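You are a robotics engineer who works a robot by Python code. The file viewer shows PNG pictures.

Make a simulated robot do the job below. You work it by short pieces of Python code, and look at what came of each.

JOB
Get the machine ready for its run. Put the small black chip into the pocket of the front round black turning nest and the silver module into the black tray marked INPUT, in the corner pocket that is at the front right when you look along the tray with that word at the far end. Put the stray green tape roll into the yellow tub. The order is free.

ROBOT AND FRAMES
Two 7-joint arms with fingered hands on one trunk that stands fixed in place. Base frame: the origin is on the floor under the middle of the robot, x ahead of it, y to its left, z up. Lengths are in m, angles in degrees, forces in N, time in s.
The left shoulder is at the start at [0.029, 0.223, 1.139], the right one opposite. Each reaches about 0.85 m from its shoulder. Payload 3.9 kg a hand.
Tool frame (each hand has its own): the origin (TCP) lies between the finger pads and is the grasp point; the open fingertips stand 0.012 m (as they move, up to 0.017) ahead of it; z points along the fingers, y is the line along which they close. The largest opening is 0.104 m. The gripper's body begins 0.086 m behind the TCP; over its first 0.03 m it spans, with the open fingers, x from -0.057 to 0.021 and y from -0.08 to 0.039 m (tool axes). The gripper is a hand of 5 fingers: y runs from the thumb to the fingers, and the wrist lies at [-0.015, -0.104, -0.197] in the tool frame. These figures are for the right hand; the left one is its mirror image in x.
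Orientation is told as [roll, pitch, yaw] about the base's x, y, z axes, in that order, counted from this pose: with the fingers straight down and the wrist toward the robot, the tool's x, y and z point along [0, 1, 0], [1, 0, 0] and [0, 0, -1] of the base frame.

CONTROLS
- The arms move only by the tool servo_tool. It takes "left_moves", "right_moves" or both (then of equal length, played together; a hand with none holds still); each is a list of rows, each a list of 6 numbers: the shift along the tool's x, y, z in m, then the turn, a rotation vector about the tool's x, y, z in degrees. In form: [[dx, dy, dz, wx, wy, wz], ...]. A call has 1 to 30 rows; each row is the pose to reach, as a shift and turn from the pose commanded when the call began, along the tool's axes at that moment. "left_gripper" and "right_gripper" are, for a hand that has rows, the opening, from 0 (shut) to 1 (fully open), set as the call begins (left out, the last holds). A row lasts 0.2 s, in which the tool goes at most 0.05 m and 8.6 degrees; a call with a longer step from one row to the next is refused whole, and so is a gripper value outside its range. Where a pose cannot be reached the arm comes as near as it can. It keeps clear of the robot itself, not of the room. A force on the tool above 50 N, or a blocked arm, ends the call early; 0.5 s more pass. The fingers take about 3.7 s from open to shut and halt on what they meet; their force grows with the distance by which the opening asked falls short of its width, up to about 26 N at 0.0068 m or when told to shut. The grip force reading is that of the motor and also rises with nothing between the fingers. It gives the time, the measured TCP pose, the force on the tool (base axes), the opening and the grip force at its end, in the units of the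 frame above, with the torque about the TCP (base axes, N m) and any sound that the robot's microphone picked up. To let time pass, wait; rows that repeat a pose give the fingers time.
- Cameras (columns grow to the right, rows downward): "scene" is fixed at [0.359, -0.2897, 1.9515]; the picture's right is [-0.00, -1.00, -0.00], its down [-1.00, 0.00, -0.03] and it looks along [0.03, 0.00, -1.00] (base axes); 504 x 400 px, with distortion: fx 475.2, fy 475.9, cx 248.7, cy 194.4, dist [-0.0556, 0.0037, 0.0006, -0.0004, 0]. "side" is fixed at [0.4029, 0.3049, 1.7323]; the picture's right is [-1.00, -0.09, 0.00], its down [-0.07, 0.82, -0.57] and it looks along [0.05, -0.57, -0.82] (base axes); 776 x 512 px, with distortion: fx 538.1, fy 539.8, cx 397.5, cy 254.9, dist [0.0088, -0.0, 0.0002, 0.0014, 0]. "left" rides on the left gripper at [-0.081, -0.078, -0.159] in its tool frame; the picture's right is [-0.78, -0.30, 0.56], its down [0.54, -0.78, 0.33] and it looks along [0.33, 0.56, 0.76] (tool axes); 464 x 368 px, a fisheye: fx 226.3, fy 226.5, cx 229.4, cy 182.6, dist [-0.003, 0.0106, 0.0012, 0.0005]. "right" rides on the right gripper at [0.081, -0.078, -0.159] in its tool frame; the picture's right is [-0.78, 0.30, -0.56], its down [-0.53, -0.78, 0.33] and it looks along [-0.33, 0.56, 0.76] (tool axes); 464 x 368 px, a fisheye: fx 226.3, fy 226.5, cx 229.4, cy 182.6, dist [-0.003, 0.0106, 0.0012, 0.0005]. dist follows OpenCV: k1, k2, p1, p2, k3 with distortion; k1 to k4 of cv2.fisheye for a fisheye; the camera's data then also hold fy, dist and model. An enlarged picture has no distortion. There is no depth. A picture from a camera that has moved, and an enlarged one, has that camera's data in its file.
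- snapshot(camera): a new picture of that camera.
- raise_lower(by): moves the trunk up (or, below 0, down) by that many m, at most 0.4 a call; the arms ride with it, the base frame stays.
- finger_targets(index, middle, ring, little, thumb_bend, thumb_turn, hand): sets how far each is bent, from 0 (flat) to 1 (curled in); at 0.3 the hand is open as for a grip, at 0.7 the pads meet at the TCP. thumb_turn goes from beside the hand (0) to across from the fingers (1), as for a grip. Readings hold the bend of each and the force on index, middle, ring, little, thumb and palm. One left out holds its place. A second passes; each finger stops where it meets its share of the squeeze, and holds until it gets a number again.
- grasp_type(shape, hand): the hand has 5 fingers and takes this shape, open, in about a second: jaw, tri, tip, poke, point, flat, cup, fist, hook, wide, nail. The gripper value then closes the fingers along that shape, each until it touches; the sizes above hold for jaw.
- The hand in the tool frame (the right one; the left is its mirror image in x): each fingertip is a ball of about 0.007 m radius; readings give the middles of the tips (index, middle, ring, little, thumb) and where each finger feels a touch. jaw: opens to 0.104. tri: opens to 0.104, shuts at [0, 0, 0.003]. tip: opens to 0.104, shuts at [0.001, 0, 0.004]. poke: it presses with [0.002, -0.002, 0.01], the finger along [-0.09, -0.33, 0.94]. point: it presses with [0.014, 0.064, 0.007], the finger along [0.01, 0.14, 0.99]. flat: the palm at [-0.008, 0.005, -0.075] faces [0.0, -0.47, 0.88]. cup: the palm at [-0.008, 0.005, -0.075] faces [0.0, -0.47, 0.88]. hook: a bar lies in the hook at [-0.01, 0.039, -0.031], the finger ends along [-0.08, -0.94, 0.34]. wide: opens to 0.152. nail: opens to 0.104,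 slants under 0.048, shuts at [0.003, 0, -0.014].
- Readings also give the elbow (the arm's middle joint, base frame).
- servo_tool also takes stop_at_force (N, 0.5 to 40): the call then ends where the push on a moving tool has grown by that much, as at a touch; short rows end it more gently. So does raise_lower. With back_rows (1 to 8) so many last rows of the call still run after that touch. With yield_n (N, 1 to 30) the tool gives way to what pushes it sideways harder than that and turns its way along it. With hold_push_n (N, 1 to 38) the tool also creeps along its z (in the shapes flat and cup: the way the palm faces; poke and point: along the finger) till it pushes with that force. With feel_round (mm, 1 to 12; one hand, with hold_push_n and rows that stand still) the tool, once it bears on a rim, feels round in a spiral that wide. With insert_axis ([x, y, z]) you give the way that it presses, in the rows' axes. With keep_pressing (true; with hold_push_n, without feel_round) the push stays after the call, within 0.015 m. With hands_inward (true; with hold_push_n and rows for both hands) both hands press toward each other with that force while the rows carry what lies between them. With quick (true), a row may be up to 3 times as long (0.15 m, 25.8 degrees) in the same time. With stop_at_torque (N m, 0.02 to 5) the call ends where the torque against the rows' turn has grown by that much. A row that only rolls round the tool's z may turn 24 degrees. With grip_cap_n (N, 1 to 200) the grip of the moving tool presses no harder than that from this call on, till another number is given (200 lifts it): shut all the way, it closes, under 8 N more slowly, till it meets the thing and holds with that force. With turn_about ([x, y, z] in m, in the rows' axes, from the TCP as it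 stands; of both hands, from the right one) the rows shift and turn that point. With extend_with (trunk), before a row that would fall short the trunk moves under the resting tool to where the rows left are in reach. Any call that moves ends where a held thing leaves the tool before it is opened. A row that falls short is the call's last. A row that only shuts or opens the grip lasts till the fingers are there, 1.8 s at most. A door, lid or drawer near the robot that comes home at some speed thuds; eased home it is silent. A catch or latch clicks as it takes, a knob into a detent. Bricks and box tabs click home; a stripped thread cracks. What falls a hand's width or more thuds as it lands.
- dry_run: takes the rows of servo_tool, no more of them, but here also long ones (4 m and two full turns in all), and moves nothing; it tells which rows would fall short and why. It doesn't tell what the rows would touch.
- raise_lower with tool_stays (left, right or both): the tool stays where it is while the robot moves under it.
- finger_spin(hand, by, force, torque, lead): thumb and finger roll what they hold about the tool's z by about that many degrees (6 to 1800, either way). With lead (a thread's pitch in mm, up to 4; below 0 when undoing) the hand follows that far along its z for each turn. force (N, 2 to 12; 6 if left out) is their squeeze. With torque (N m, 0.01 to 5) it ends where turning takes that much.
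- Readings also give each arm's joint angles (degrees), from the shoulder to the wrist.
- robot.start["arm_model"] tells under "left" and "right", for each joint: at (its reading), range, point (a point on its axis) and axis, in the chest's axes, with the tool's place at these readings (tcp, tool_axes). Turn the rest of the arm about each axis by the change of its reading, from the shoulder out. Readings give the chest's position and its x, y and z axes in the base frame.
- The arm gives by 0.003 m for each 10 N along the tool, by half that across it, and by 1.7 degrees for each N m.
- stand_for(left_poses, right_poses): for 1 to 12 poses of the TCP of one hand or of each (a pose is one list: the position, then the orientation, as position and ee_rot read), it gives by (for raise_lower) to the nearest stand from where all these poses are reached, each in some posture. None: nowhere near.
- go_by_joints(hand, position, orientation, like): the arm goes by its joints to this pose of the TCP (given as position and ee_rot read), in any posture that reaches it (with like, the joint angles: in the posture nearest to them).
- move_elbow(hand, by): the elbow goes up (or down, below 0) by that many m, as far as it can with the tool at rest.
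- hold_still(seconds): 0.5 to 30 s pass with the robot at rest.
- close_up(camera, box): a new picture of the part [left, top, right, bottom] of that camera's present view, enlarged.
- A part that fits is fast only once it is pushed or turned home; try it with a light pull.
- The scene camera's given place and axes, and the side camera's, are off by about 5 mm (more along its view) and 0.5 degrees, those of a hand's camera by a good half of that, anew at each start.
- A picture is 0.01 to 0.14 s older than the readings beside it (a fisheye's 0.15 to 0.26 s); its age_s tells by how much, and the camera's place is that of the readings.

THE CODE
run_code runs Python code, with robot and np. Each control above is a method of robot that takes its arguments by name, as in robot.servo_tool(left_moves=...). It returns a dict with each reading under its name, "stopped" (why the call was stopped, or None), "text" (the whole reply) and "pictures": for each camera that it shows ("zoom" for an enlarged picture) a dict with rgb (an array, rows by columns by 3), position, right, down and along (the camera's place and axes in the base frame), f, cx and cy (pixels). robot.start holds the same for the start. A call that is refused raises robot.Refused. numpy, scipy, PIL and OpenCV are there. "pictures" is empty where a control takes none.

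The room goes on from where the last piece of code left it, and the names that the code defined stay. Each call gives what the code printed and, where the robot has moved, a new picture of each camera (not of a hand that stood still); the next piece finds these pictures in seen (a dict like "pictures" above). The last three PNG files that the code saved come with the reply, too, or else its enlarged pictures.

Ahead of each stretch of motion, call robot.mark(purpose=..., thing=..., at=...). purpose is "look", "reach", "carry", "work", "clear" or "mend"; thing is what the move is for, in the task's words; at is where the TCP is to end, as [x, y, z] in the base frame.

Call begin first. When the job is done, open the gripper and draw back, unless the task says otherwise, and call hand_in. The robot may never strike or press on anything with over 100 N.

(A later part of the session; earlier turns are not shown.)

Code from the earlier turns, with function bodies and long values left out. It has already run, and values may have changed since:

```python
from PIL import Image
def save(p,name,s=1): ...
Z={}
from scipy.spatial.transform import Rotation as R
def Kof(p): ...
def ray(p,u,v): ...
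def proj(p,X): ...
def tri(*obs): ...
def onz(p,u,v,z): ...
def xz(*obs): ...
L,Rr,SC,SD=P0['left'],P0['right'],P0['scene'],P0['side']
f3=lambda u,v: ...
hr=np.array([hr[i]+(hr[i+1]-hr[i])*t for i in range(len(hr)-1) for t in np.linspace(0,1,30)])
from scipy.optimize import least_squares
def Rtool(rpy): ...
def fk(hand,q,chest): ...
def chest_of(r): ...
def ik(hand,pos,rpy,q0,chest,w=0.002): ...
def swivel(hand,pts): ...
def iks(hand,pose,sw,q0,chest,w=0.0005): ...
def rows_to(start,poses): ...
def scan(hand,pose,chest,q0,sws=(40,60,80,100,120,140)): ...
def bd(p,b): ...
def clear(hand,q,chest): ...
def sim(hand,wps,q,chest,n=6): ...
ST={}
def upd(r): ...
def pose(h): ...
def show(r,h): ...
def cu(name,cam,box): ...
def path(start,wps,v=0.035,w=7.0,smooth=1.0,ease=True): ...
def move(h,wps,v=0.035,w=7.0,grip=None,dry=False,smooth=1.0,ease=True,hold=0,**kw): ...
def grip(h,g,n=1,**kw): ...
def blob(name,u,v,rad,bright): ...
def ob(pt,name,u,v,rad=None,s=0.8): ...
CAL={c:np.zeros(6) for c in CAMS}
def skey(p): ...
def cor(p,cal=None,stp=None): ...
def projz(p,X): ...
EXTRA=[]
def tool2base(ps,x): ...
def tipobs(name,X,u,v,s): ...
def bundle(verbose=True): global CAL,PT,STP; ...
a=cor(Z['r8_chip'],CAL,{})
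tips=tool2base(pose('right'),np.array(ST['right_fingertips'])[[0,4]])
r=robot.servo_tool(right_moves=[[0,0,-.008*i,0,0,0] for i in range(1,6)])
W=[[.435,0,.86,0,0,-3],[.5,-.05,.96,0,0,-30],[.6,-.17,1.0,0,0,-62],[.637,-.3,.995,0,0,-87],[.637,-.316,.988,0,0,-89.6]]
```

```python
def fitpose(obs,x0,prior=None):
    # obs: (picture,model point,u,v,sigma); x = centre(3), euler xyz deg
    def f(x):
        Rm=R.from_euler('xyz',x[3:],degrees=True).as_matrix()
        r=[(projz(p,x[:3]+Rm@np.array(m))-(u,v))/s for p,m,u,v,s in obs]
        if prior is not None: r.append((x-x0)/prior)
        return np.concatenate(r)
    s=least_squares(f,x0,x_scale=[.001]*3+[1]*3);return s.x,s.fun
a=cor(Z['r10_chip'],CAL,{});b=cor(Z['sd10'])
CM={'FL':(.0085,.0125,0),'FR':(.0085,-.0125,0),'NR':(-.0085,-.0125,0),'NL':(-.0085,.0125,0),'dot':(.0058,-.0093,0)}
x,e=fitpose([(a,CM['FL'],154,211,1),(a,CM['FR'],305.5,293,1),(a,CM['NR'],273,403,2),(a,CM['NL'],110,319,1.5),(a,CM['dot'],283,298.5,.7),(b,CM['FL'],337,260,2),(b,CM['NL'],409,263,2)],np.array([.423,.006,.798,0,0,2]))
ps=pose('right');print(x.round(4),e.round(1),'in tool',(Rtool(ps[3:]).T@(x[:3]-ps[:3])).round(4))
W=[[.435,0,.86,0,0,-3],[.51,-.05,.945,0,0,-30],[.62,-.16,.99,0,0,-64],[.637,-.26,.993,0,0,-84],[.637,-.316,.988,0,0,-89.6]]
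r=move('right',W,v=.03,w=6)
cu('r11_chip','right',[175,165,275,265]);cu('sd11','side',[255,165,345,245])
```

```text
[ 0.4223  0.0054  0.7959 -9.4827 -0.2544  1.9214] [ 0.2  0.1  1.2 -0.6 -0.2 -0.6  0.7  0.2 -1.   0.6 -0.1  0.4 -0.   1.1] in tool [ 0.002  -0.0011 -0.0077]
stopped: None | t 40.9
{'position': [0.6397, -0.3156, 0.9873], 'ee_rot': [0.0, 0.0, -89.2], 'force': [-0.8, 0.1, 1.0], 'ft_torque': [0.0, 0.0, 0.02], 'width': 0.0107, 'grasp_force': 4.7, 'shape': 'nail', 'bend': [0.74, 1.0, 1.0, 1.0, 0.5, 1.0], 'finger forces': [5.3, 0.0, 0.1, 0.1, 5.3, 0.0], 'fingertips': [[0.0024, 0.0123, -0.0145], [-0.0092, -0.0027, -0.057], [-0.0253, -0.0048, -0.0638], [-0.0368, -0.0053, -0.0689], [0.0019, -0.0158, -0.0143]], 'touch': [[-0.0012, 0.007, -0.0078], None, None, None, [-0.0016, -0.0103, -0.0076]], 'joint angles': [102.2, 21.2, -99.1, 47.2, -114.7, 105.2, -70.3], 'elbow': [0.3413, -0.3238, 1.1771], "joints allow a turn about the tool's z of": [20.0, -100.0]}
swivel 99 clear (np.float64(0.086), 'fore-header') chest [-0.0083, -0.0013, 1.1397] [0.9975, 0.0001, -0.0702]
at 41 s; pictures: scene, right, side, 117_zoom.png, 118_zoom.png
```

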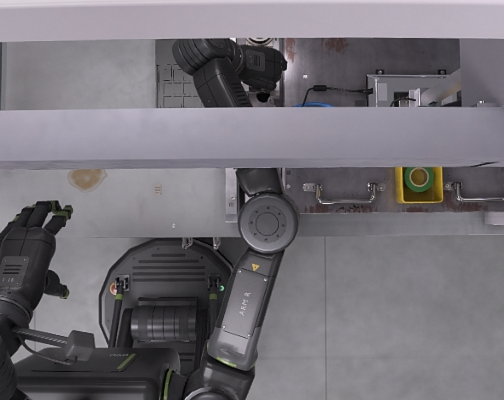

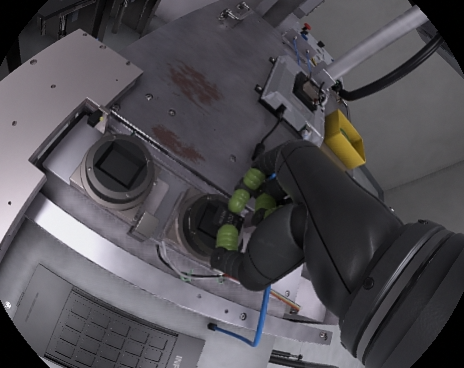

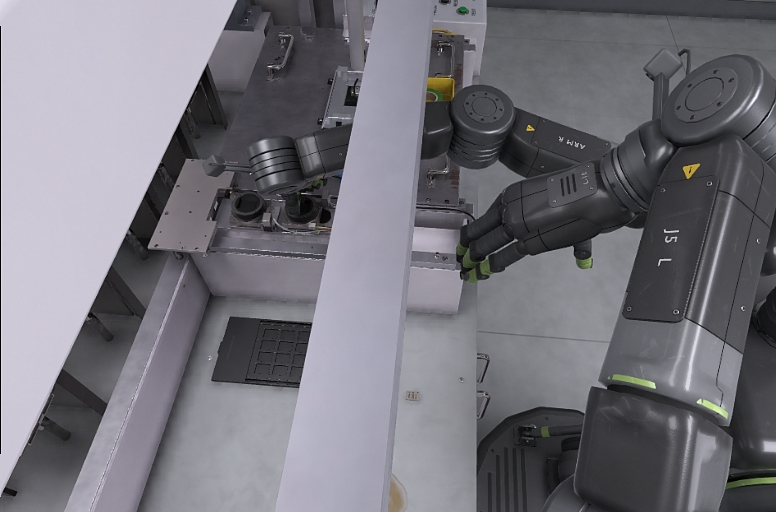

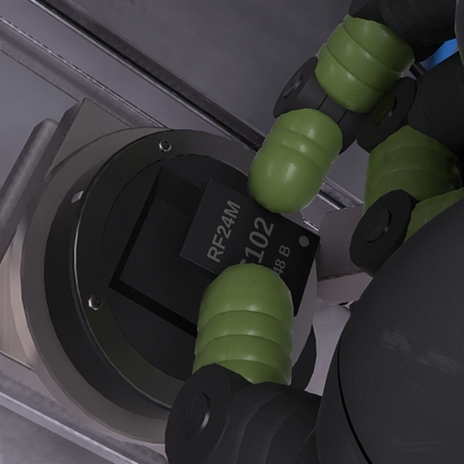

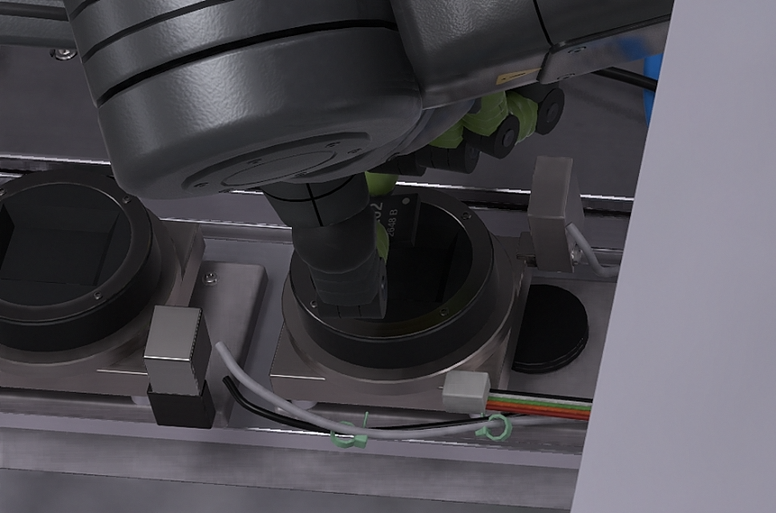

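```python
def bright(name,fn,g=0.55,s=2):
    im=(np.asarray(Z[name]['rgb'])/255.)**g*255
    im=Image.fromarray(im.astype(np.uint8));im.resize((im.width*s,im.height*s),Image.BICUBIC).save(fn)
cu('r11_b','right',[185,185,255,255]);cu('sd11_b','side',[280,185,325,225]);cu('r11_tray','right',[10,255,130,368])
bright('r11_b','a.png');bright('sd11_b','b.png',s=1);bright('r11_tray','c.png',g=.8)
```

```text
at 41 s; pictures: a.png, b.png, c.png
```

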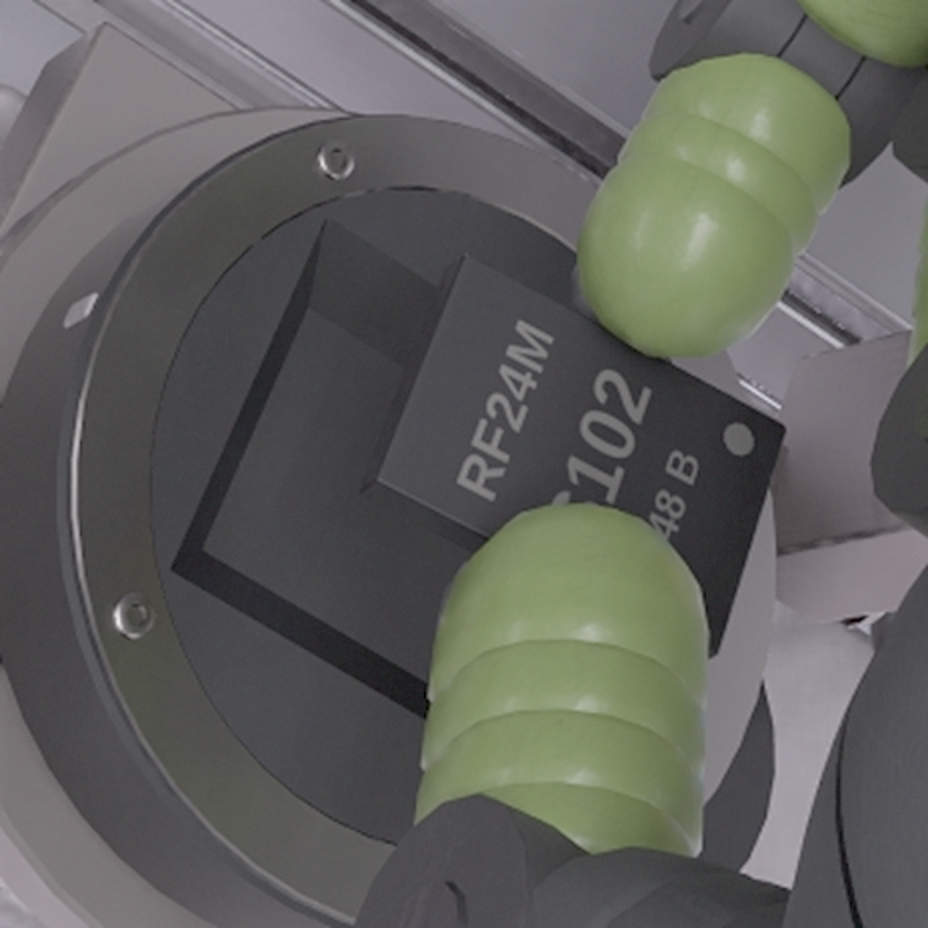

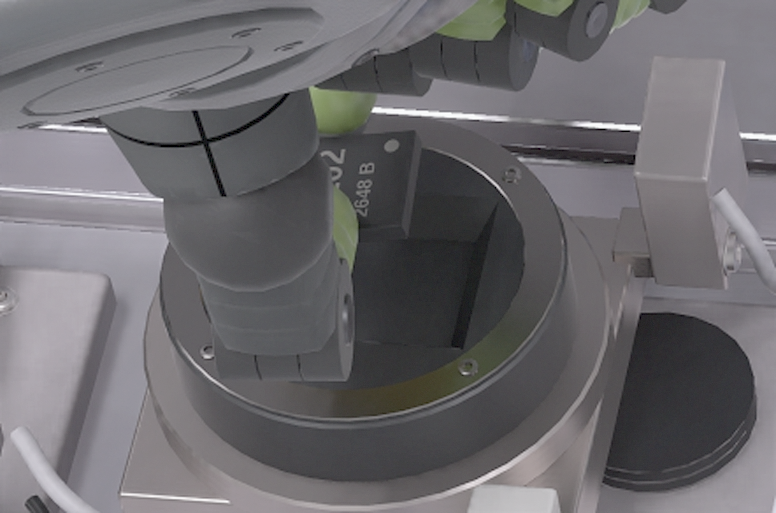

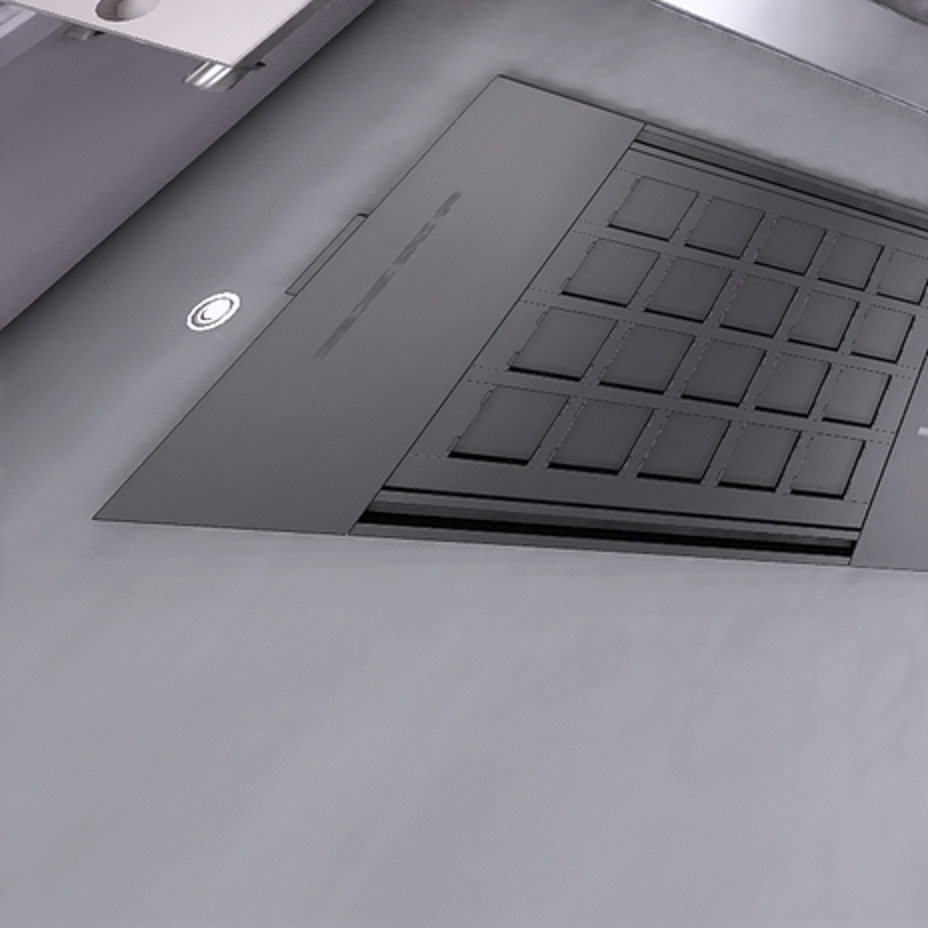

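```python
f2=lambda u,v:((u-.5)/2,(v-.5)/2)
ob('sFR','r11_b',*f2(337,160));ob('sFL','r11_b',*f2(134,615));ob('nFR','r11_b',*f2(325,220));ob('nFL','r11_b',*f2(171,568))
ob('tFL','r11_tray',*f2(93,518));ob('tFR','r11_tray',*f2(499,75))
ob('h11','r11_b',*f2(738.5,438.5),rad=13);ob('h11','sd11_b',391.5,146,rad=11)
EXTRA.append(lambda cal,stp,pt:(pt['cdot'][2]-.7565)/.0008)
bundle()
a=cor(Z['r11_b']);b=cor(Z['sd11_b'])
x,e=fitpose([(a,CM['FL'],*f2(465,254),1),(a,CM['FR'],*f2(785,424),1),(a,CM['NR'],*f2(717,657),2),(a,CM['NL'],*f2(377,481),1),(a,CM['dot'],*f2(738.5,438.5),.7),(b,CM['dot'],391.5,146,1.5),(b,CM['FR'],413,130,3),(b,CM['NR'],403,227,3)],np.array([.64,-.316,.995,0,0,-90]))
ps=pose('right');print(x.round(4),e.round(1),'in tool',(Rtool(ps[3:]).T@(x[:3]-ps[:3])).round(4))
NC=np.mean([PT[k] for k in('nFL','nFR','nNL','nNR')],0);d=PT['nFL']+PT['nFR']-PT['nNL']-PT['nNR'];print('nest',NC,np.degrees(np.arctan2(d[1],d[0])))
print('bottom FR',tri((a,*f2(308,308)),(cor(Z['sc_nest2']),311,127),(cor(Z['sd_nest2']),292,190)),'FL',tri((a,*f2(202,549)),(cor(Z['sc_nest2']),195.5,127.5)))
```

```text
scene [-3.93 -0.53  0.15  0.11  0.23  0.25] +- [2.67 2.04 2.55 0.11 0.13 0.13]
side [-1.44 -5.64  1.23 -0.23 -0.05 -0.03] +- [2.37 3.35 2.21 0.19 0.14 0.11]
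left [-0.18  0.56 -1.41 -0.01 -0.05  0.09] +- [1.78 1.76 1.88 0.16 0.17 0.18]
right [ 0.28 -0.36  2.53 -0.23 -0.17 -0.26] +- [0.48 0.51 1.01 0.12 0.13 0.14]
left [ 0.2229 -0.1049  1.4337] [-0.02  0.07 -0.11 -0.01 -0.02  0.03]
right [ 0.2505 -0.2069  1.4298] [ 0.25  0.17  0.04 -0.12  0.19  0.01]
right [ 0.3266 -0.0579  1.1893] [-0.02  0.    1.4  -0.06  0.08 -0.1 ]
right [0.337  0.0809 0.9325] [-0.82 -0.19 -0.05  0.03 -0.13  0.02]
right [0.362  0.0006 0.9692] [ 1.37 -1.28 -2.32  0.07 -0.01 -0.1 ]
right [ 0.3638 -0.0018  0.9276] [-0.46  1.36  0.51 -0.05  0.   -0.1 ]
right [ 0.7189 -0.2371  1.1463] [ 0.03  0.15 -0.02  0.02 -0.18  0.22]
cFL [0.4314 0.018  0.7566] [0.6 0.7 0.8]
cFR [ 0.4323 -0.0069  0.7564] [0.6 0.6 0.8]
cNL [0.4145 0.0175 0.7563] [0.6 0.7 0.8]
cNR [ 0.4152 -0.0076  0.7566] [0.6 0.6 0.9]
cdot [ 0.4295 -0.0038  0.7566] [0.6 0.6 0.7]
h11 [ 0.6339 -0.3205  0.9986] [0.8 0.8 1. ]
mdot [ 0.4011 -0.0666  0.7568] [0.6 0.6 0.7]
nFL [ 0.6577 -0.3025  0.9763] [0.8 0.8 1. ]
nFR [ 0.6577 -0.3302  0.976 ] [0.8 0.9 1. ]
nNL [ 0.6233 -0.3026  0.9766] [0.7 0.8 1. ]
nNR [ 0.6235 -0.3305  0.9766] [0.8 0.8 1. ]
sFL [ 0.6589 -0.2984  0.9769] [0.7 0.8 1. ]
sFR [ 0.659  -0.3342  0.9768] [0.8 0.9 1. ]
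sNL [ 0.6218 -0.2987  0.9772] [0.7 0.8 1. ]
sNR [ 0.6224 -0.3346  0.9772] [0.8 0.8 1. ]
screw [ 0.3204 -0.1011  0.7544] [0.7 0.7 1.6]
tFL [ 0.7931 -0.0542  0.7612] [1. 1. 1.]
tFR [ 0.7942 -0.1896  0.761 ] [1.  1.  1.1]
tNL [ 0.4783 -0.0572  0.76  ] [1.2 0.8 2. ]
cost 47.60347982870315 [('nFR', 'sd_nest2', array([-0.7,  2.8])), ('nFR', 'r11_b', array([ 1.2, -2.3])), ('h11', 'sd11_b', array([ 0.6, -3.8]))] [array([-0.3, -0.6]), array([0.2, 0.4]), array([ 0.2, -0. ]), np.float64(0.1)]
[  0.6428  -0.3147   0.9973  -6.3876   1.2887 -88.6874] [-0.6 -2.7  1.   0.5  0.9  1.2 -0.1  1.6 -1.5  0.4  1.4 -1.   2.  -0.1 -1.6 -2.2] in tool [ 0.0031 -0.0008 -0.01  ]
nest [ 0.64054845 -0.31645419  0.97637165] 0.26143205370463035
bottom FR (array([ 0.6545, -0.3261,  0.9711]), [0.0002, 0.0001, 0.0001]) FL (array([ 0.6545, -0.3066,  0.9712]), [0.0, 0.0])
at 41 s; pictures: none, as the robot has not moved
```

```python
r=move('right',[[.6378,-.3168,.978,0,0,-89.9],[.6378,-.3168,.968,0,0,-89.9]],v=.004,smooth=.4,stop_at_force=2,hold=2)
cu('r12_b','right',[190,180,265,255]);cu('sd12_b','side',[280,185,325,225])
bright('r12_b','a.png');bright('sd12_b','b.png',s=1)
```

```text
stopped: stopped in row 9 (right hand): the force on the tool changed by as much as was asked; the commanded pose now lies on the row's line, as far along as the tool got | t 43.1
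{'position': [0.6372, -0.3162, 0.9687], 'ee_rot': [-0.2, 0.0, -90.0], 'force': [-0.4, 0.7, 1.4], 'mean force': [-0.13, -0.45, 1.77], 'ft_torque': [-0.01, -0.01, 0.08], 'width': 0.0116, 'grasp_force': 5.1, 'shape': 'nail', 'bend': [0.74, 1.0, 1.0, 1.0, 0.5, 1.0], 'finger forces': [7.0, 0.0, 0.0, 0.0, 6.1, 0.0], 'fingertips': [[0.0041, 0.0118, -0.0138], [-0.0092, -0.0027, -0.057], [-0.0253, -0.0048, -0.0638], [-0.0368, -0.0053, -0.0689], [0.0031, -0.015, -0.0138]], 'touch': [[0.0005, 0.0082, -0.0081], None, None, None, [-0.0005, -0.0105, -0.0072]], 'joint angles': [100.5, 21.5, -99.3, 47.7, -114.7, 104.4, -68.3], 'elbow': [0.3397, -0.3265, 1.1711], "joints allow a turn about the tool's z of": [20.0, -100.0]}
swivel 99 clear (np.float64(0.099), 'fore-header') chest [-0.0085, -0.0012, 1.1397] [0.9976, 0.0001, -0.07]
at 43 s; pictures: scene, right, side, a.png, b.png
```

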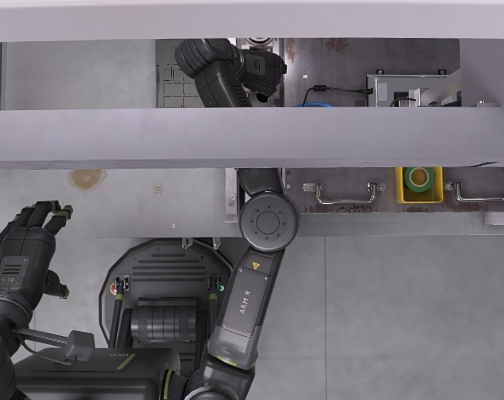

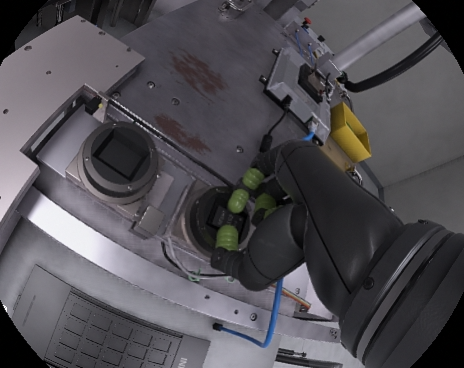

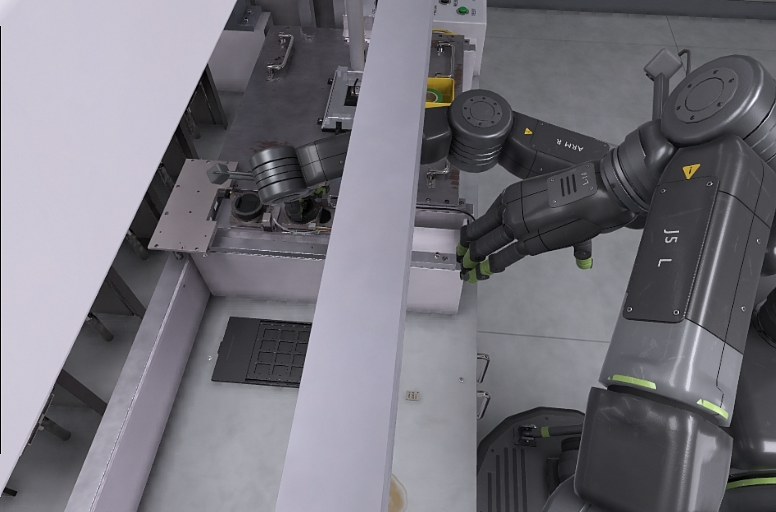

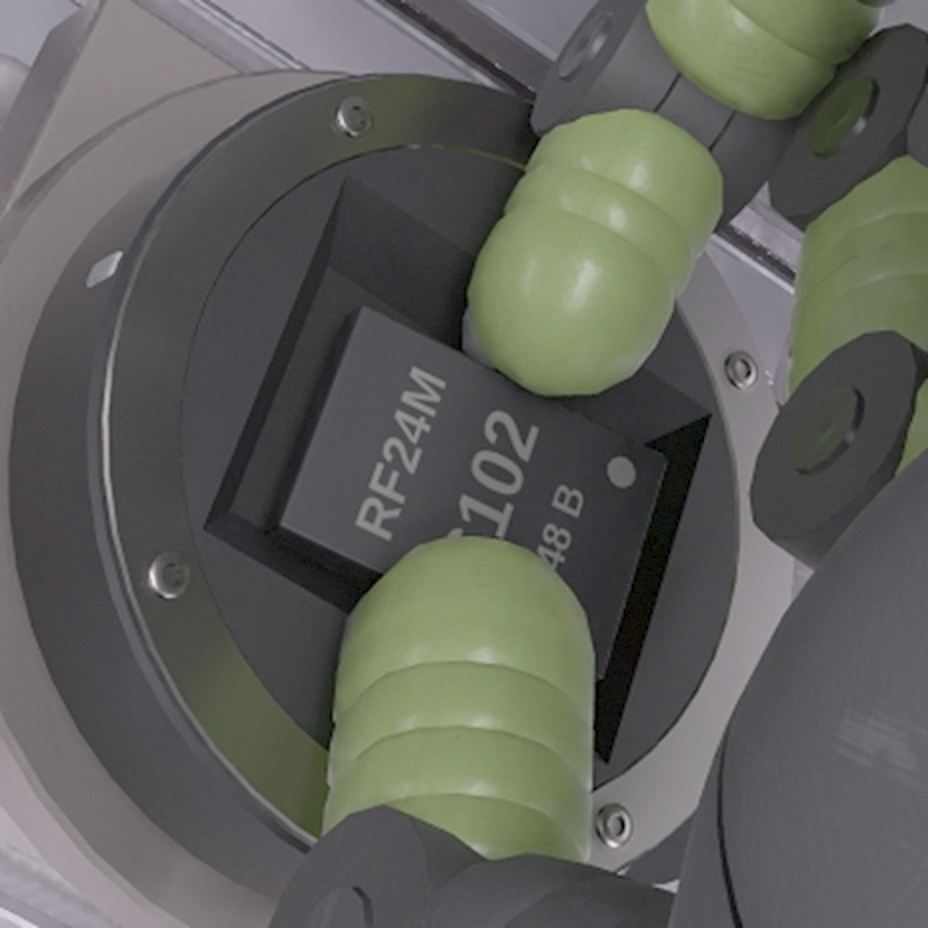

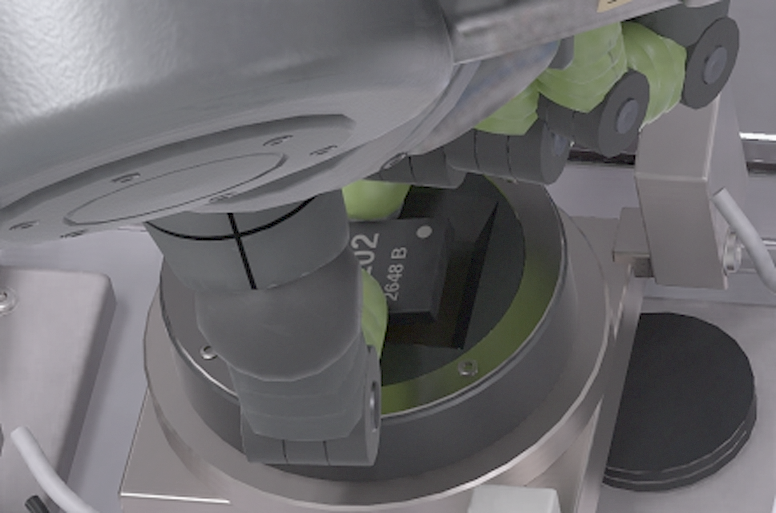

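```python
robot.mark(purpose='clear',thing='small black chip',at=[.637,-.316,.99])
r=grip('right',0.2)
cu('r13_b','right',[190,180,265,255]);cu('sd13_b','side',[280,185,325,225])
bright('r13_b','a.png');bright('sd13_b','b.png',s=1)
```

```text
stopped: None | t 44.2
{'position': [0.6373, -0.3163, 0.9685], 'ee_rot': [-0.2, 0.0, -90.0], 'force': [-0.3, -0.1, 1.1], 'mean force': [-0.34, 0.09, 0.88], 'ft_torque': [0.0, 0.01, 0.03], 'width': 0.0216, 'grasp_force': 0.0, 'shape': 'nail', 'bend': [0.72, 1.0, 1.0, 1.0, 0.5, 1.0], 'finger forces': [0.3, 0.0, 0.0, 0.0, 0.4, 0.0], 'fingertips': [[0.0039, 0.0157, -0.0139], [-0.0092, -0.0027, -0.057], [-0.0253, -0.0048, -0.0638], [-0.0368, -0.0053, -0.0689], [0.003, -0.0201, -0.0146]], 'touch': [None, None, None, None, [0.0029, -0.0201, -0.0072]], 'joint angles': [100.5, 21.5, -99.3, 47.8, -114.7, 104.4, -68.3], 'elbow': [0.3397, -0.3265, 1.1711], "joints allow a turn about the tool's z of": [20.0, -100.0]}
swivel 99 clear (np.float64(0.099), 'fore-header') chest [-0.0083, -0.0013, 1.1397] [0.9975, 0.0, -0.0701]
at 44 s; pictures: scene, right, side, a.png, b.png
```

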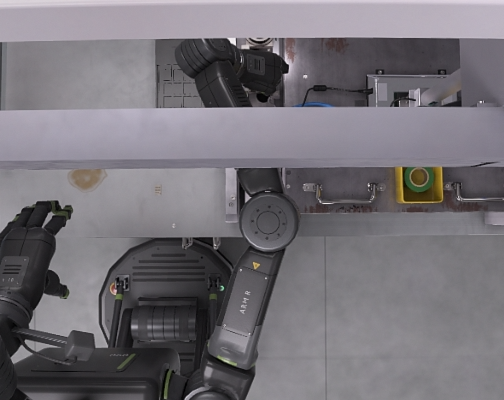

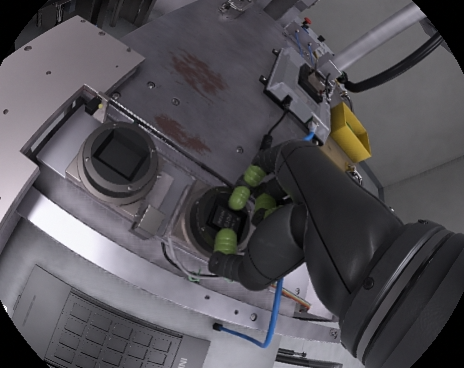

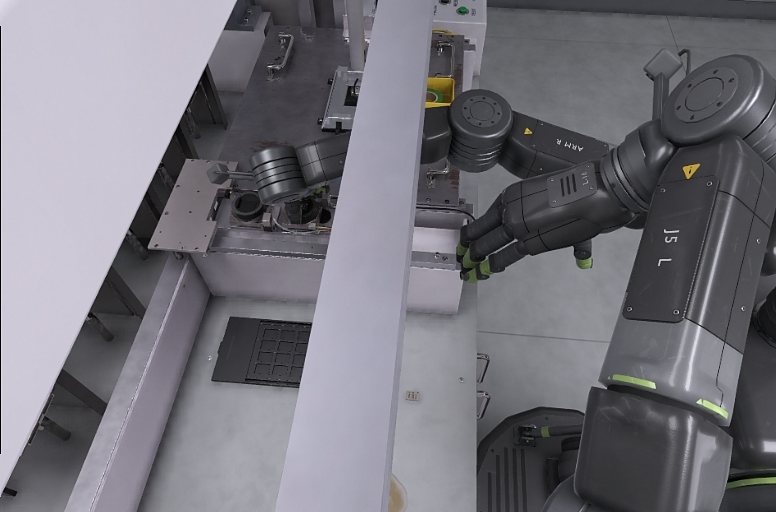

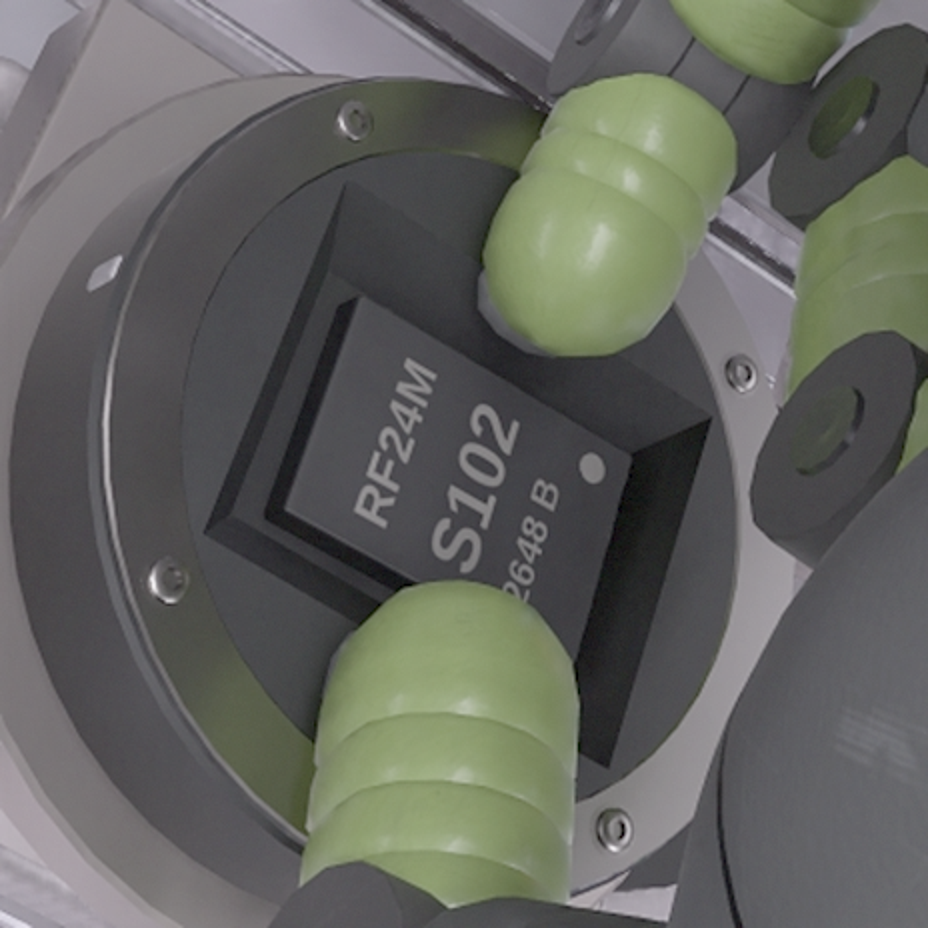

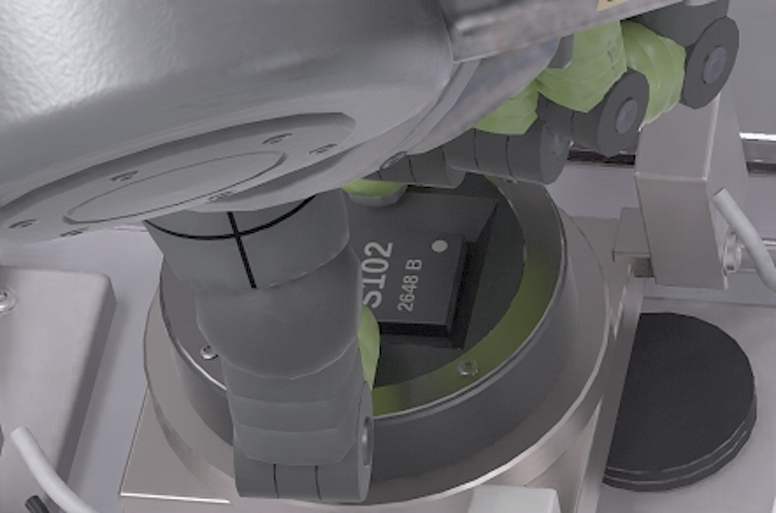

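```python
for k,p in {'sFR':(354,121),'sFL':(168,581),'sNR':(740,374),'sNL':(615,829),'nFR':(345,182),'nFL':(204,531),'nNR':(712,418),'nNL':(610,768)}.items(): ob(k,'r13_b',*f2(*p))
ob('h13','r13_b',*f2(592.5,468.5),rad=11);ob('h13','sd13_b',440,246.5,rad=11)
bundle(False)
a=cor(Z['r13_b']);b=cor(Z['sd13_b'])
x,e=fitpose([(a,CM['FL'],*f2(359,295),1),(a,CM['FR'],*f2(633,455),1),(a,CM['NL'],*f2(283,509),1),(a,CM['dot'],*f2(592.5,468.5),.7),(b,CM['dot'],440,246.5,1.5),(b,CM['FR'],463,234,3),(b,CM['NR'],447,326,3)],np.array([.64,-.316,.975,0,0,-90]))
print(x.round(4),e.round(1),'nest',np.mean([PT[k] for k in('nFL','nFR','nNL','nNR')],0))
RR=seen['right']
for p in [(217,327),(240,338),(262,345),(272,325),(276,295),(280,281)]:
    c=[tri((RR,*p),(Rr,*q)) for q in hr]; print(p,min(c,key=lambda x:x[1][0]))
W=[[.637,-.316,1.003,0,0,-90],[.55,-.36,1.007,0,0,-88],[.40,-.46,1.01,0,0,-85],[.25,-.55,1.03,0,0,-80]]
move('right',W,dry=True,smooth=.4)
sim('right',[pose('right')]+W,ST['right_joint angles'],chest_of(ST));
WL=[[.33,-.035,1.17,0,0,0],[.405,-.058,1.04,0,0,1]]
move('left',WL,dry=True)
sim('left',[pose('left')]+WL,ST['left_joint angles'],chest_of(ST));
print(robot.stand_for(left_poses=[[.41,-.058,.745,0,0,1],[.41,-.058,.85,0,0,1],[.701,-.082,.752,0,0,1]],right_poses=[[.25,-.55,.83,0,0,-80]])['text'])
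```

```text
[  0.6392  -0.3169   0.9737  -0.6754   0.9666 -88.2355] [-0.1 -0.9  0.7  0.4  0.1  0.6 -0.8  0.1  0.1 -0.1  0.8 -0.4 -0.2 -0.8] nest [ 0.63980719 -0.31696485  0.97564733]
(217, 327) (array([ 0.5557, -0.2281,  0.8815]), [0.0001, 0.0001])
(240, 338) (array([ 0.4617, -0.2171,  0.8153]), [0.0, 0.0])
(262, 345) (array([ 0.4501, -0.2161,  0.858 ]), [0.0, 0.0])
(272, 325) (array([ 0.5384, -0.2472,  0.9528]), [0.0001, 0.0001])
(276, 295) (array([ 0.5476, -0.2791,  0.9563]), [0.0002, 0.0002])
(280, 281) (array([ 0.5487, -0.2943,  0.9581]), [0.0, 0.0])
16 right hand would fall short: row 12, 13, 14, 15, 16 (row 12: joint 6 at its end (1 is at the shoulder); short by 0.004 m and 0.0 degrees; another posture of the arm reaches the last pose; with extend_with the robot looks for a place from which the rows are in reach)
right fingertips at the last pose, as now bent (base frame): [[0.256, -0.564, 1.042], [0.24, -0.548, 1.085], [0.224, -0.549, 1.092], [0.212, -0.55, 1.097], [0.249, -0.529, 1.043]]
[  0.637  -0.316   1.003   0.      0.    -90.   ] [ 104.   21.  -99.   47. -114.  107.  -70.] err 0.0 sw 99 [ 0.34 -0.32  1.19] (np.float64(0.075), 'fore-header')
[  0.55   -0.36    1.007   0.      0.    -88.   ] [ 107.   42.  -98.   81. -113.  113.  -61.] err 0.0 sw 95 [ 0.28 -0.43  1.19] (np.float64(0.068), 'fore-header')
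[  0.4   -0.46   1.01   0.     0.   -85.  ] [ 115.   75. -102.  114. -114.  115.  -65.] err 0.0 sw 89 [ 0.13 -0.53  1.17] (np.float64(0.064), 'fore-header')
[  0.25  -0.55   1.03   0.     0.   -80.  ] [  68.  115.  -53.  129. -110.   98.  -85.] err 0.06 sw 93 [-0.08 -0.53  1.2 ] (np.float64(0.09), 'fore-header')
10 every row is in reach
left fingertips at the last pose, as now bent (base frame): [[0.463, -0.062, 1.037], [0.463, -0.045, 1.036], [0.464, -0.028, 1.04], [0.461, -0.013, 1.059], [0.346, -0.058, 1.038]]
[ 0.33  -0.035  1.17   0.     0.     0.   ] [ 126.   11.  -72.  112.   91. -108.  100.] err 0.0 sw 104 [0.31 0.27 1.31] (np.float64(0.111), 'fore0-header')
[ 0.405 -0.058  1.04   0.     0.     1.   ] [112.   9. -88. 111.  72. -96. 101.] err 0.0 sw 101 [0.34 0.26 1.24] (np.float64(0.08), 'fore-header')
by: -0.2
at 44 s; pictures: scene, side
```

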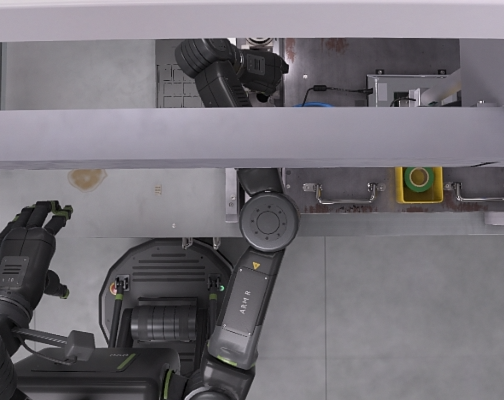

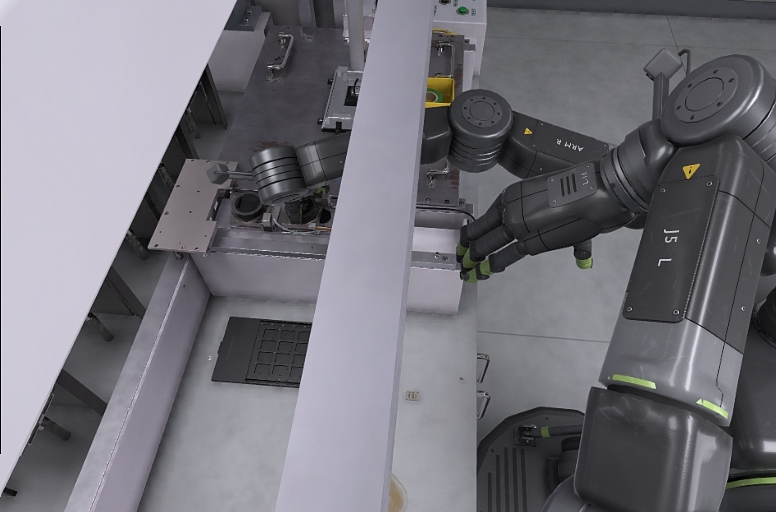

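```python
W=[[.637,-.316,.998,0,0,-90],[.56,-.365,1.018,0,-14,-82],[.40,-.48,1.025,0,-15,-75],[.22,-.59,1.05,0,-15,-72]]
move('right',W,dry=True,smooth=.4)
sim('right',[pose('right')]+W,ST['right_joint angles'],chest_of(ST));
```

```text
17 right hand would fall short: row 12, 13, 14 (row 12: joint 3, 6 at its end (1 is at the shoulder); short by 0.011 m and 0.0 degrees; another posture of the arm reaches the last pose; with extend_with the robot looks for a place from which the rows are in reach)
right fingertips at the last pose, as now bent (base frame): [[0.226, -0.599, 1.066], [0.205, -0.575, 1.103], [0.188, -0.577, 1.109], [0.176, -0.578, 1.113], [0.215, -0.566, 1.057]]
[  0.637  -0.316   0.998   0.      0.    -90.   ] [ 103.   21.  -99.   47. -114.  106.  -70.] err 0.0 sw 99 [ 0.34 -0.32  1.18] (np.float64(0.079), 'fore-header')
[  0.56   -0.365   1.018   0.    -14.    -82.   ] [ 109.   39. -105.   84. -122.  114.  -63.] err 0.0 sw 102 [ 0.29 -0.41  1.2 ] (np.float64(0.074), 'fore-header')
[  0.4    -0.48    1.025   0.    -15.    -75.   ] [ 120.   77. -109.  123. -130.  115.  -72.] err 0.0 sw 91 [ 0.12 -0.54  1.17] (np.float64(0.077), 'fore-header')
[  0.22  -0.59   1.05   0.   -15.   -72.  ] [ 112.  121.  -82.  137. -133.  103. -108.] err 0.03 sw 71 [-0.11 -0.51  1.09] (np.float64(0.128), 'fore-header')
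at 44 s; pictures: scene, side
```

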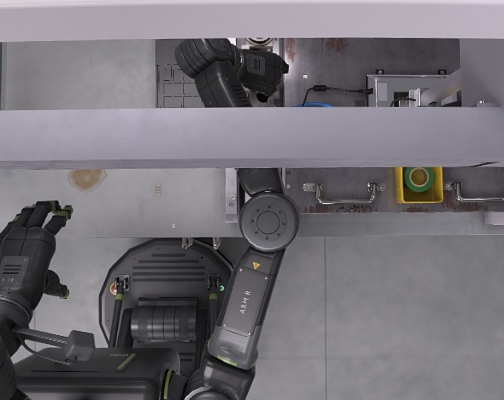

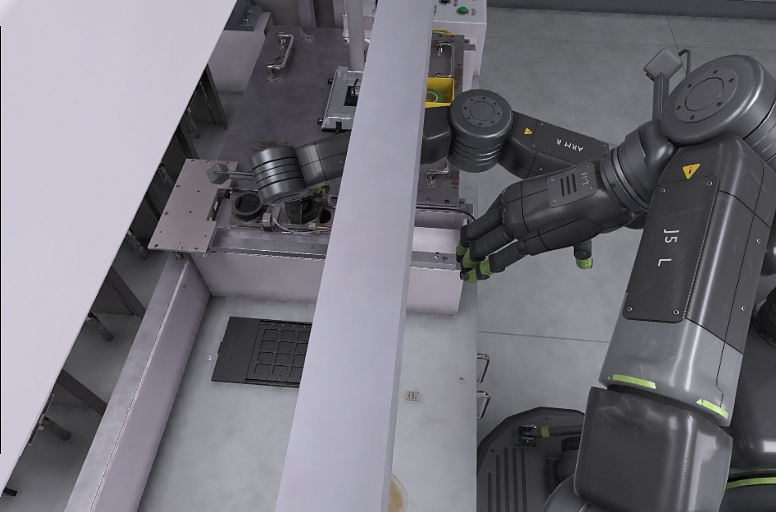

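```python
W=[[.637,-.316,.998,0,0,-90],[.57,-.36,1.017,0,-12,-69],[.42,-.48,1.025,0,-15,-52],[.225,-.62,1.05,0,-10,-65]]
pp=path(pose('right'),W,.04,7.5,.4);t=robot.dry_run(right_moves=rows_to(pose('right'),pp))['text'];print(t)
sim('right',[pose('right')]+W,ST['right_joint angles'],chest_of(ST));
if t.startswith('every row'):
    robot.mark(purpose='clear',thing='small black chip',at=W[-1][:3])
    r=move('right',W,v=.04,w=7.5,smooth=.4,grip=1.0)
    cu('sc_nest3','scene',[241,58,281,90]);cu('sd_nest3','side',[272,188,332,228])
```

```text
every row is in reach
right fingertips at the last pose, as now bent (base frame): [[0.233, -0.63, 1.065], [0.21, -0.611, 1.104], [0.194, -0.615, 1.11], [0.183, -0.619, 1.115], [0.217, -0.598, 1.059]]
[  0.637  -0.316   0.998   0.      0.    -90.   ] [ 103.   21.  -99.   47. -114.  106.  -70.] err 0.0 sw 99 [ 0.34 -0.32  1.18] (np.float64(0.079), 'fore-header')
[  0.57   -0.36    1.017   0.    -12.    -69.   ] [ 110.   43. -104.   90. -124.  106.  -71.] err 0.0 sw 100 [ 0.28 -0.43  1.2 ] (np.float64(0.073), 'fore-header')
[  0.42   -0.48    1.025   0.    -15.    -52.   ] [ 119.   86. -105.  126. -135.   96.  -94.] err 0.0 sw 87 [ 0.07 -0.55  1.15] (np.float64(0.077), 'fore-header')
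[  0.225  -0.62    1.05    0.    -10.    -65.   ] [ 124.  121.  -87.  127. -130.  100. -126.] err 0.0 sw 61 [-0.1  -0.51  1.06] (np.float64(0.149), 'fore-header')
stopped: None | t 48.8
{'position': [0.224, -0.6201, 1.0469], 'ee_rot': [0.4, -9.8, -65.3], 'force': [-1.1, -0.2, 0.5], 'ft_torque': [0.01, -0.02, 0.0], 'width': 0.0984, 'grasp_force': 0.1, 'shape': 'nail', 'bend': [0.31, 0.93, 0.95, 0.96, 0.33, 0.97], 'finger forces': [0.0, 0.0, 0.1, 0.0, 0.0, 0.0], 'fingertips': [[-0.0004, 0.0578, 0.0022], [-0.0092, -0.003, -0.0467], [-0.0254, -0.0067, -0.0557], [-0.0356, -0.0085, -0.062], [-0.0005, -0.0605, 0.0016]], 'joint angles': [122.3, 121.0, -85.8, 127.6, -128.8, 99.9, -123.7], 'elbow': [-0.1051, -0.5153, 1.067], "joints allow a turn about the tool's z of": [300.0, -40.0]}
swivel 62 clear (np.float64(0.268), 'fore-header') chest [-0.0106, -0.0031, 1.1379] [0.9977, 0.0001, -0.0683]
at 49 s; pictures: scene, right, side, 139_zoom.png, 140_zoom.png
```

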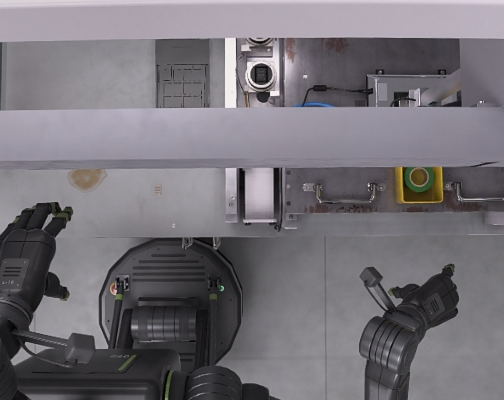

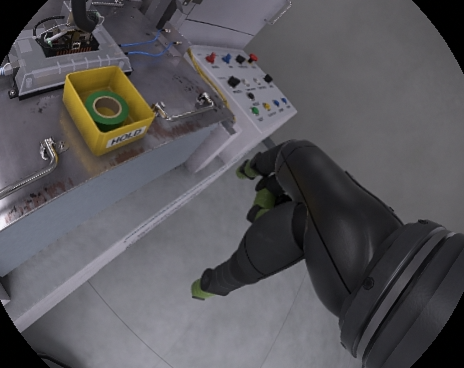

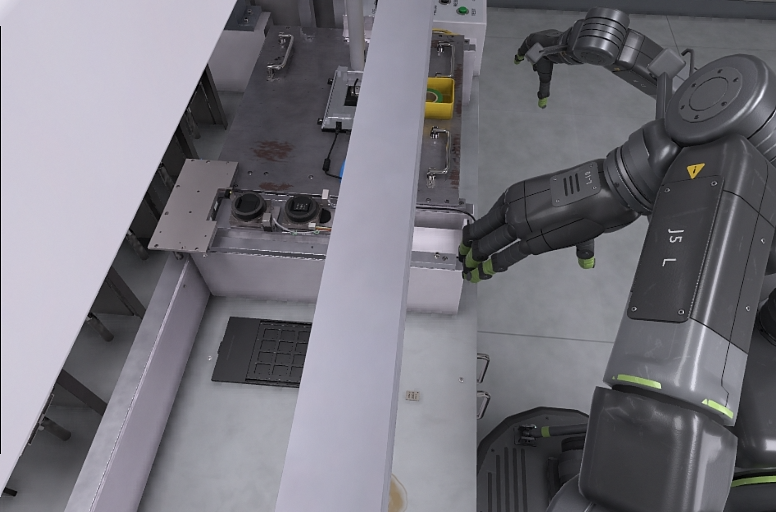

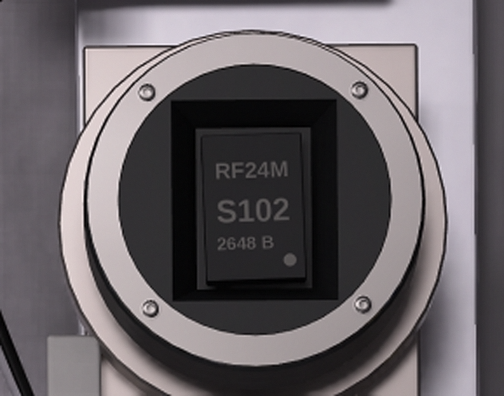

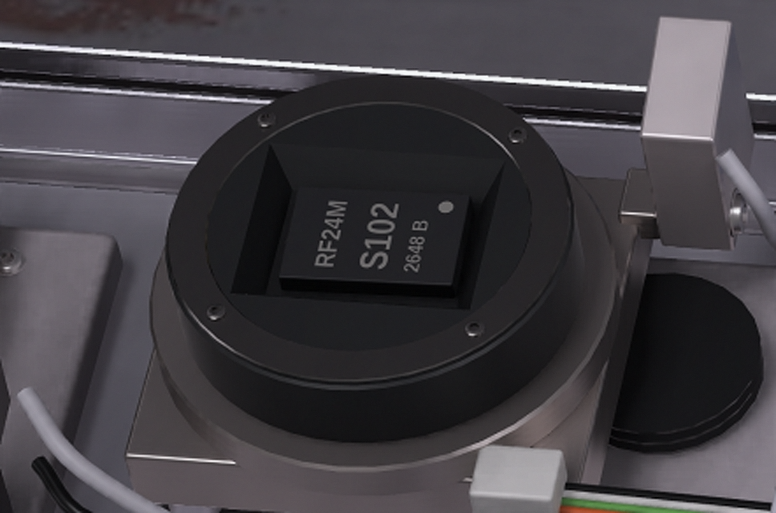

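```python
robot.mark(purpose='reach',thing='silver module',at=[.411,-.058,.747])
show(robot.grasp_type(shape='nail',hand='left'),'left')
WL=[[.325,-.033,1.17,0,0,0],[.408,-.058,1.02,0,0,1]]
r=move('left',WL,v=.04,grip=0.35)
cu('l1_mod','left',[270,170,370,270]);cu('l1_tray','left',[230,70,340,190])
r=robot.raise_lower(by=-0.1);show(r,'left');show(r,'right');print(r['trunk travel left (down, up)'])
```

```text
stopped: None | t 49.7
{'position': [0.3004, -0.0235, 1.2765], 'ee_rot': [0.0, 0.0, 0.1], 'force': [0.2, -1.1, -0.6], 'ft_torque': [0.0, -0.03, 0.04], 'width': 0.1037, 'grasp_force': 0.1, 'shape': 'nail', 'bend': [0.31, 0.92, 0.93, 0.93, 0.3, 0.97], 'finger forces': [0.0, 0.1, 0.0, 0.0, 0.1, 0.0], 'fingertips': [[-0.0001, 0.0577, 0.0028], [0.0094, -0.0037, -0.0461], [0.0254, -0.0078, -0.0531], [0.0353, -0.0088, -0.0571], [0.0002, -0.0587, 0.002]], 'joint angles': [135.7, 10.7, -64.1, 99.0, 99.6, -115.5, 91.6], 'elbow': [0.2666, 0.2658, 1.3583]}
swivel 106 clear (np.float64(0.151), 'fore0-header') chest [-0.0108, -0.003, 1.1379] [0.9977, 0.0002, -0.0682]
stopped: None | t 52.7
{'position': [0.4083, -0.0568, 1.0199], 'ee_rot': [0.2, -0.1, 0.9], 'force': [0.4, 0.8, 0.6], 'ft_torque': [0.03, 0.0, 0.0], 'width': 0.0371, 'grasp_force': 0.1, 'shape': 'nail', 'bend': [0.66, 0.93, 0.95, 0.96, 0.46, 1.0], 'finger forces': [0.0, 0.0, 0.0, 0.0, 0.0, 0.1], 'fingertips': [[-0.0025, 0.0256, -0.0142], [0.0088, -0.0045, -0.0464], [0.025, -0.007, -0.0544], [0.0362, -0.0073, -0.061], [-0.0005, -0.0265, -0.0155]], 'joint angles': [120.2, 9.0, -99.4, 111.3, 76.2, -84.3, 104.7], 'elbow': [0.3221, 0.258, 1.2796], "joints allow a turn about the tool's z of": [240.0, -100.0]}
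swivel 114 clear (np.float64(0.087), 'fore-header') chest [-0.0107, -0.0026, 1.1397] [0.9977, 0.0001, -0.068]
stopped: None | t 54.6
{'position': [0.409, -0.0568, 0.921], 'ee_rot': [0.2, -0.1, 0.9], 'force': [0.2, -0.3, 0.6], 'ft_torque': [0.0, -0.04, -0.05], 'width': 0.0371, 'grasp_force': 0.1, 'shape': 'nail', 'bend': [0.66, 0.93, 0.95, 0.96, 0.46, 1.0], 'finger forces': [0.0, 0.0, 0.1, 0.0, 0.0, 0.0], 'fingertips': [[-0.0025, 0.0256, -0.0142], [0.0088, -0.0045, -0.0464], [0.025, -0.007, -0.0544], [0.0362, -0.0073, -0.061], [-0.0005, -0.0265, -0.0155]], 'joint angles': [104.0, 6.1, -74.5, 116.4, 62.0, -113.9, 100.4], 'elbow': [0.3912, 0.2372, 1.0469]}
swivel 83 clear (np.float64(0.189), 'fore-header') chest [0.027, -0.0032, 1.0343] [0.9802, 0.0005, -0.1978]
stopped: None | t 54.6
{'position': [0.2234, -0.6186, 0.9496], 'ee_rot': [0.2, -9.7, -65.3], 'force': [0.3, 0.2, -0.1], 'ft_torque': [0.0, -0.01, -0.03], 'width': 0.0984, 'grasp_force': 0.1, 'shape': 'nail', 'bend': [0.31, 0.93, 0.95, 0.96, 0.33, 0.97], 'finger forces': [0.0, 0.1, 0.1, 0.0, 0.0, 0.1], 'fingertips': [[-0.0004, 0.0578, 0.0022], [-0.0092, -0.003, -0.0467], [-0.0254, -0.0067, -0.0557], [-0.0356, -0.0085, -0.062], [-0.0005, -0.0605, 0.0016]], 'joint angles': [69.1, 142.8, -60.6, 129.3, -110.1, 59.0, -107.1], 'elbow': [-0.1383, -0.4359, 1.1691]}
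swivel 109 clear (np.float64(0.249), 'fore-handle') chest [0.027, -0.0032, 1.0343] [0.9802, 0.0005, -0.1978]
[-0.155, 0.237]
at 55 s; pictures: scene, right, left, side, 144_zoom.png, 145_zoom.png
```

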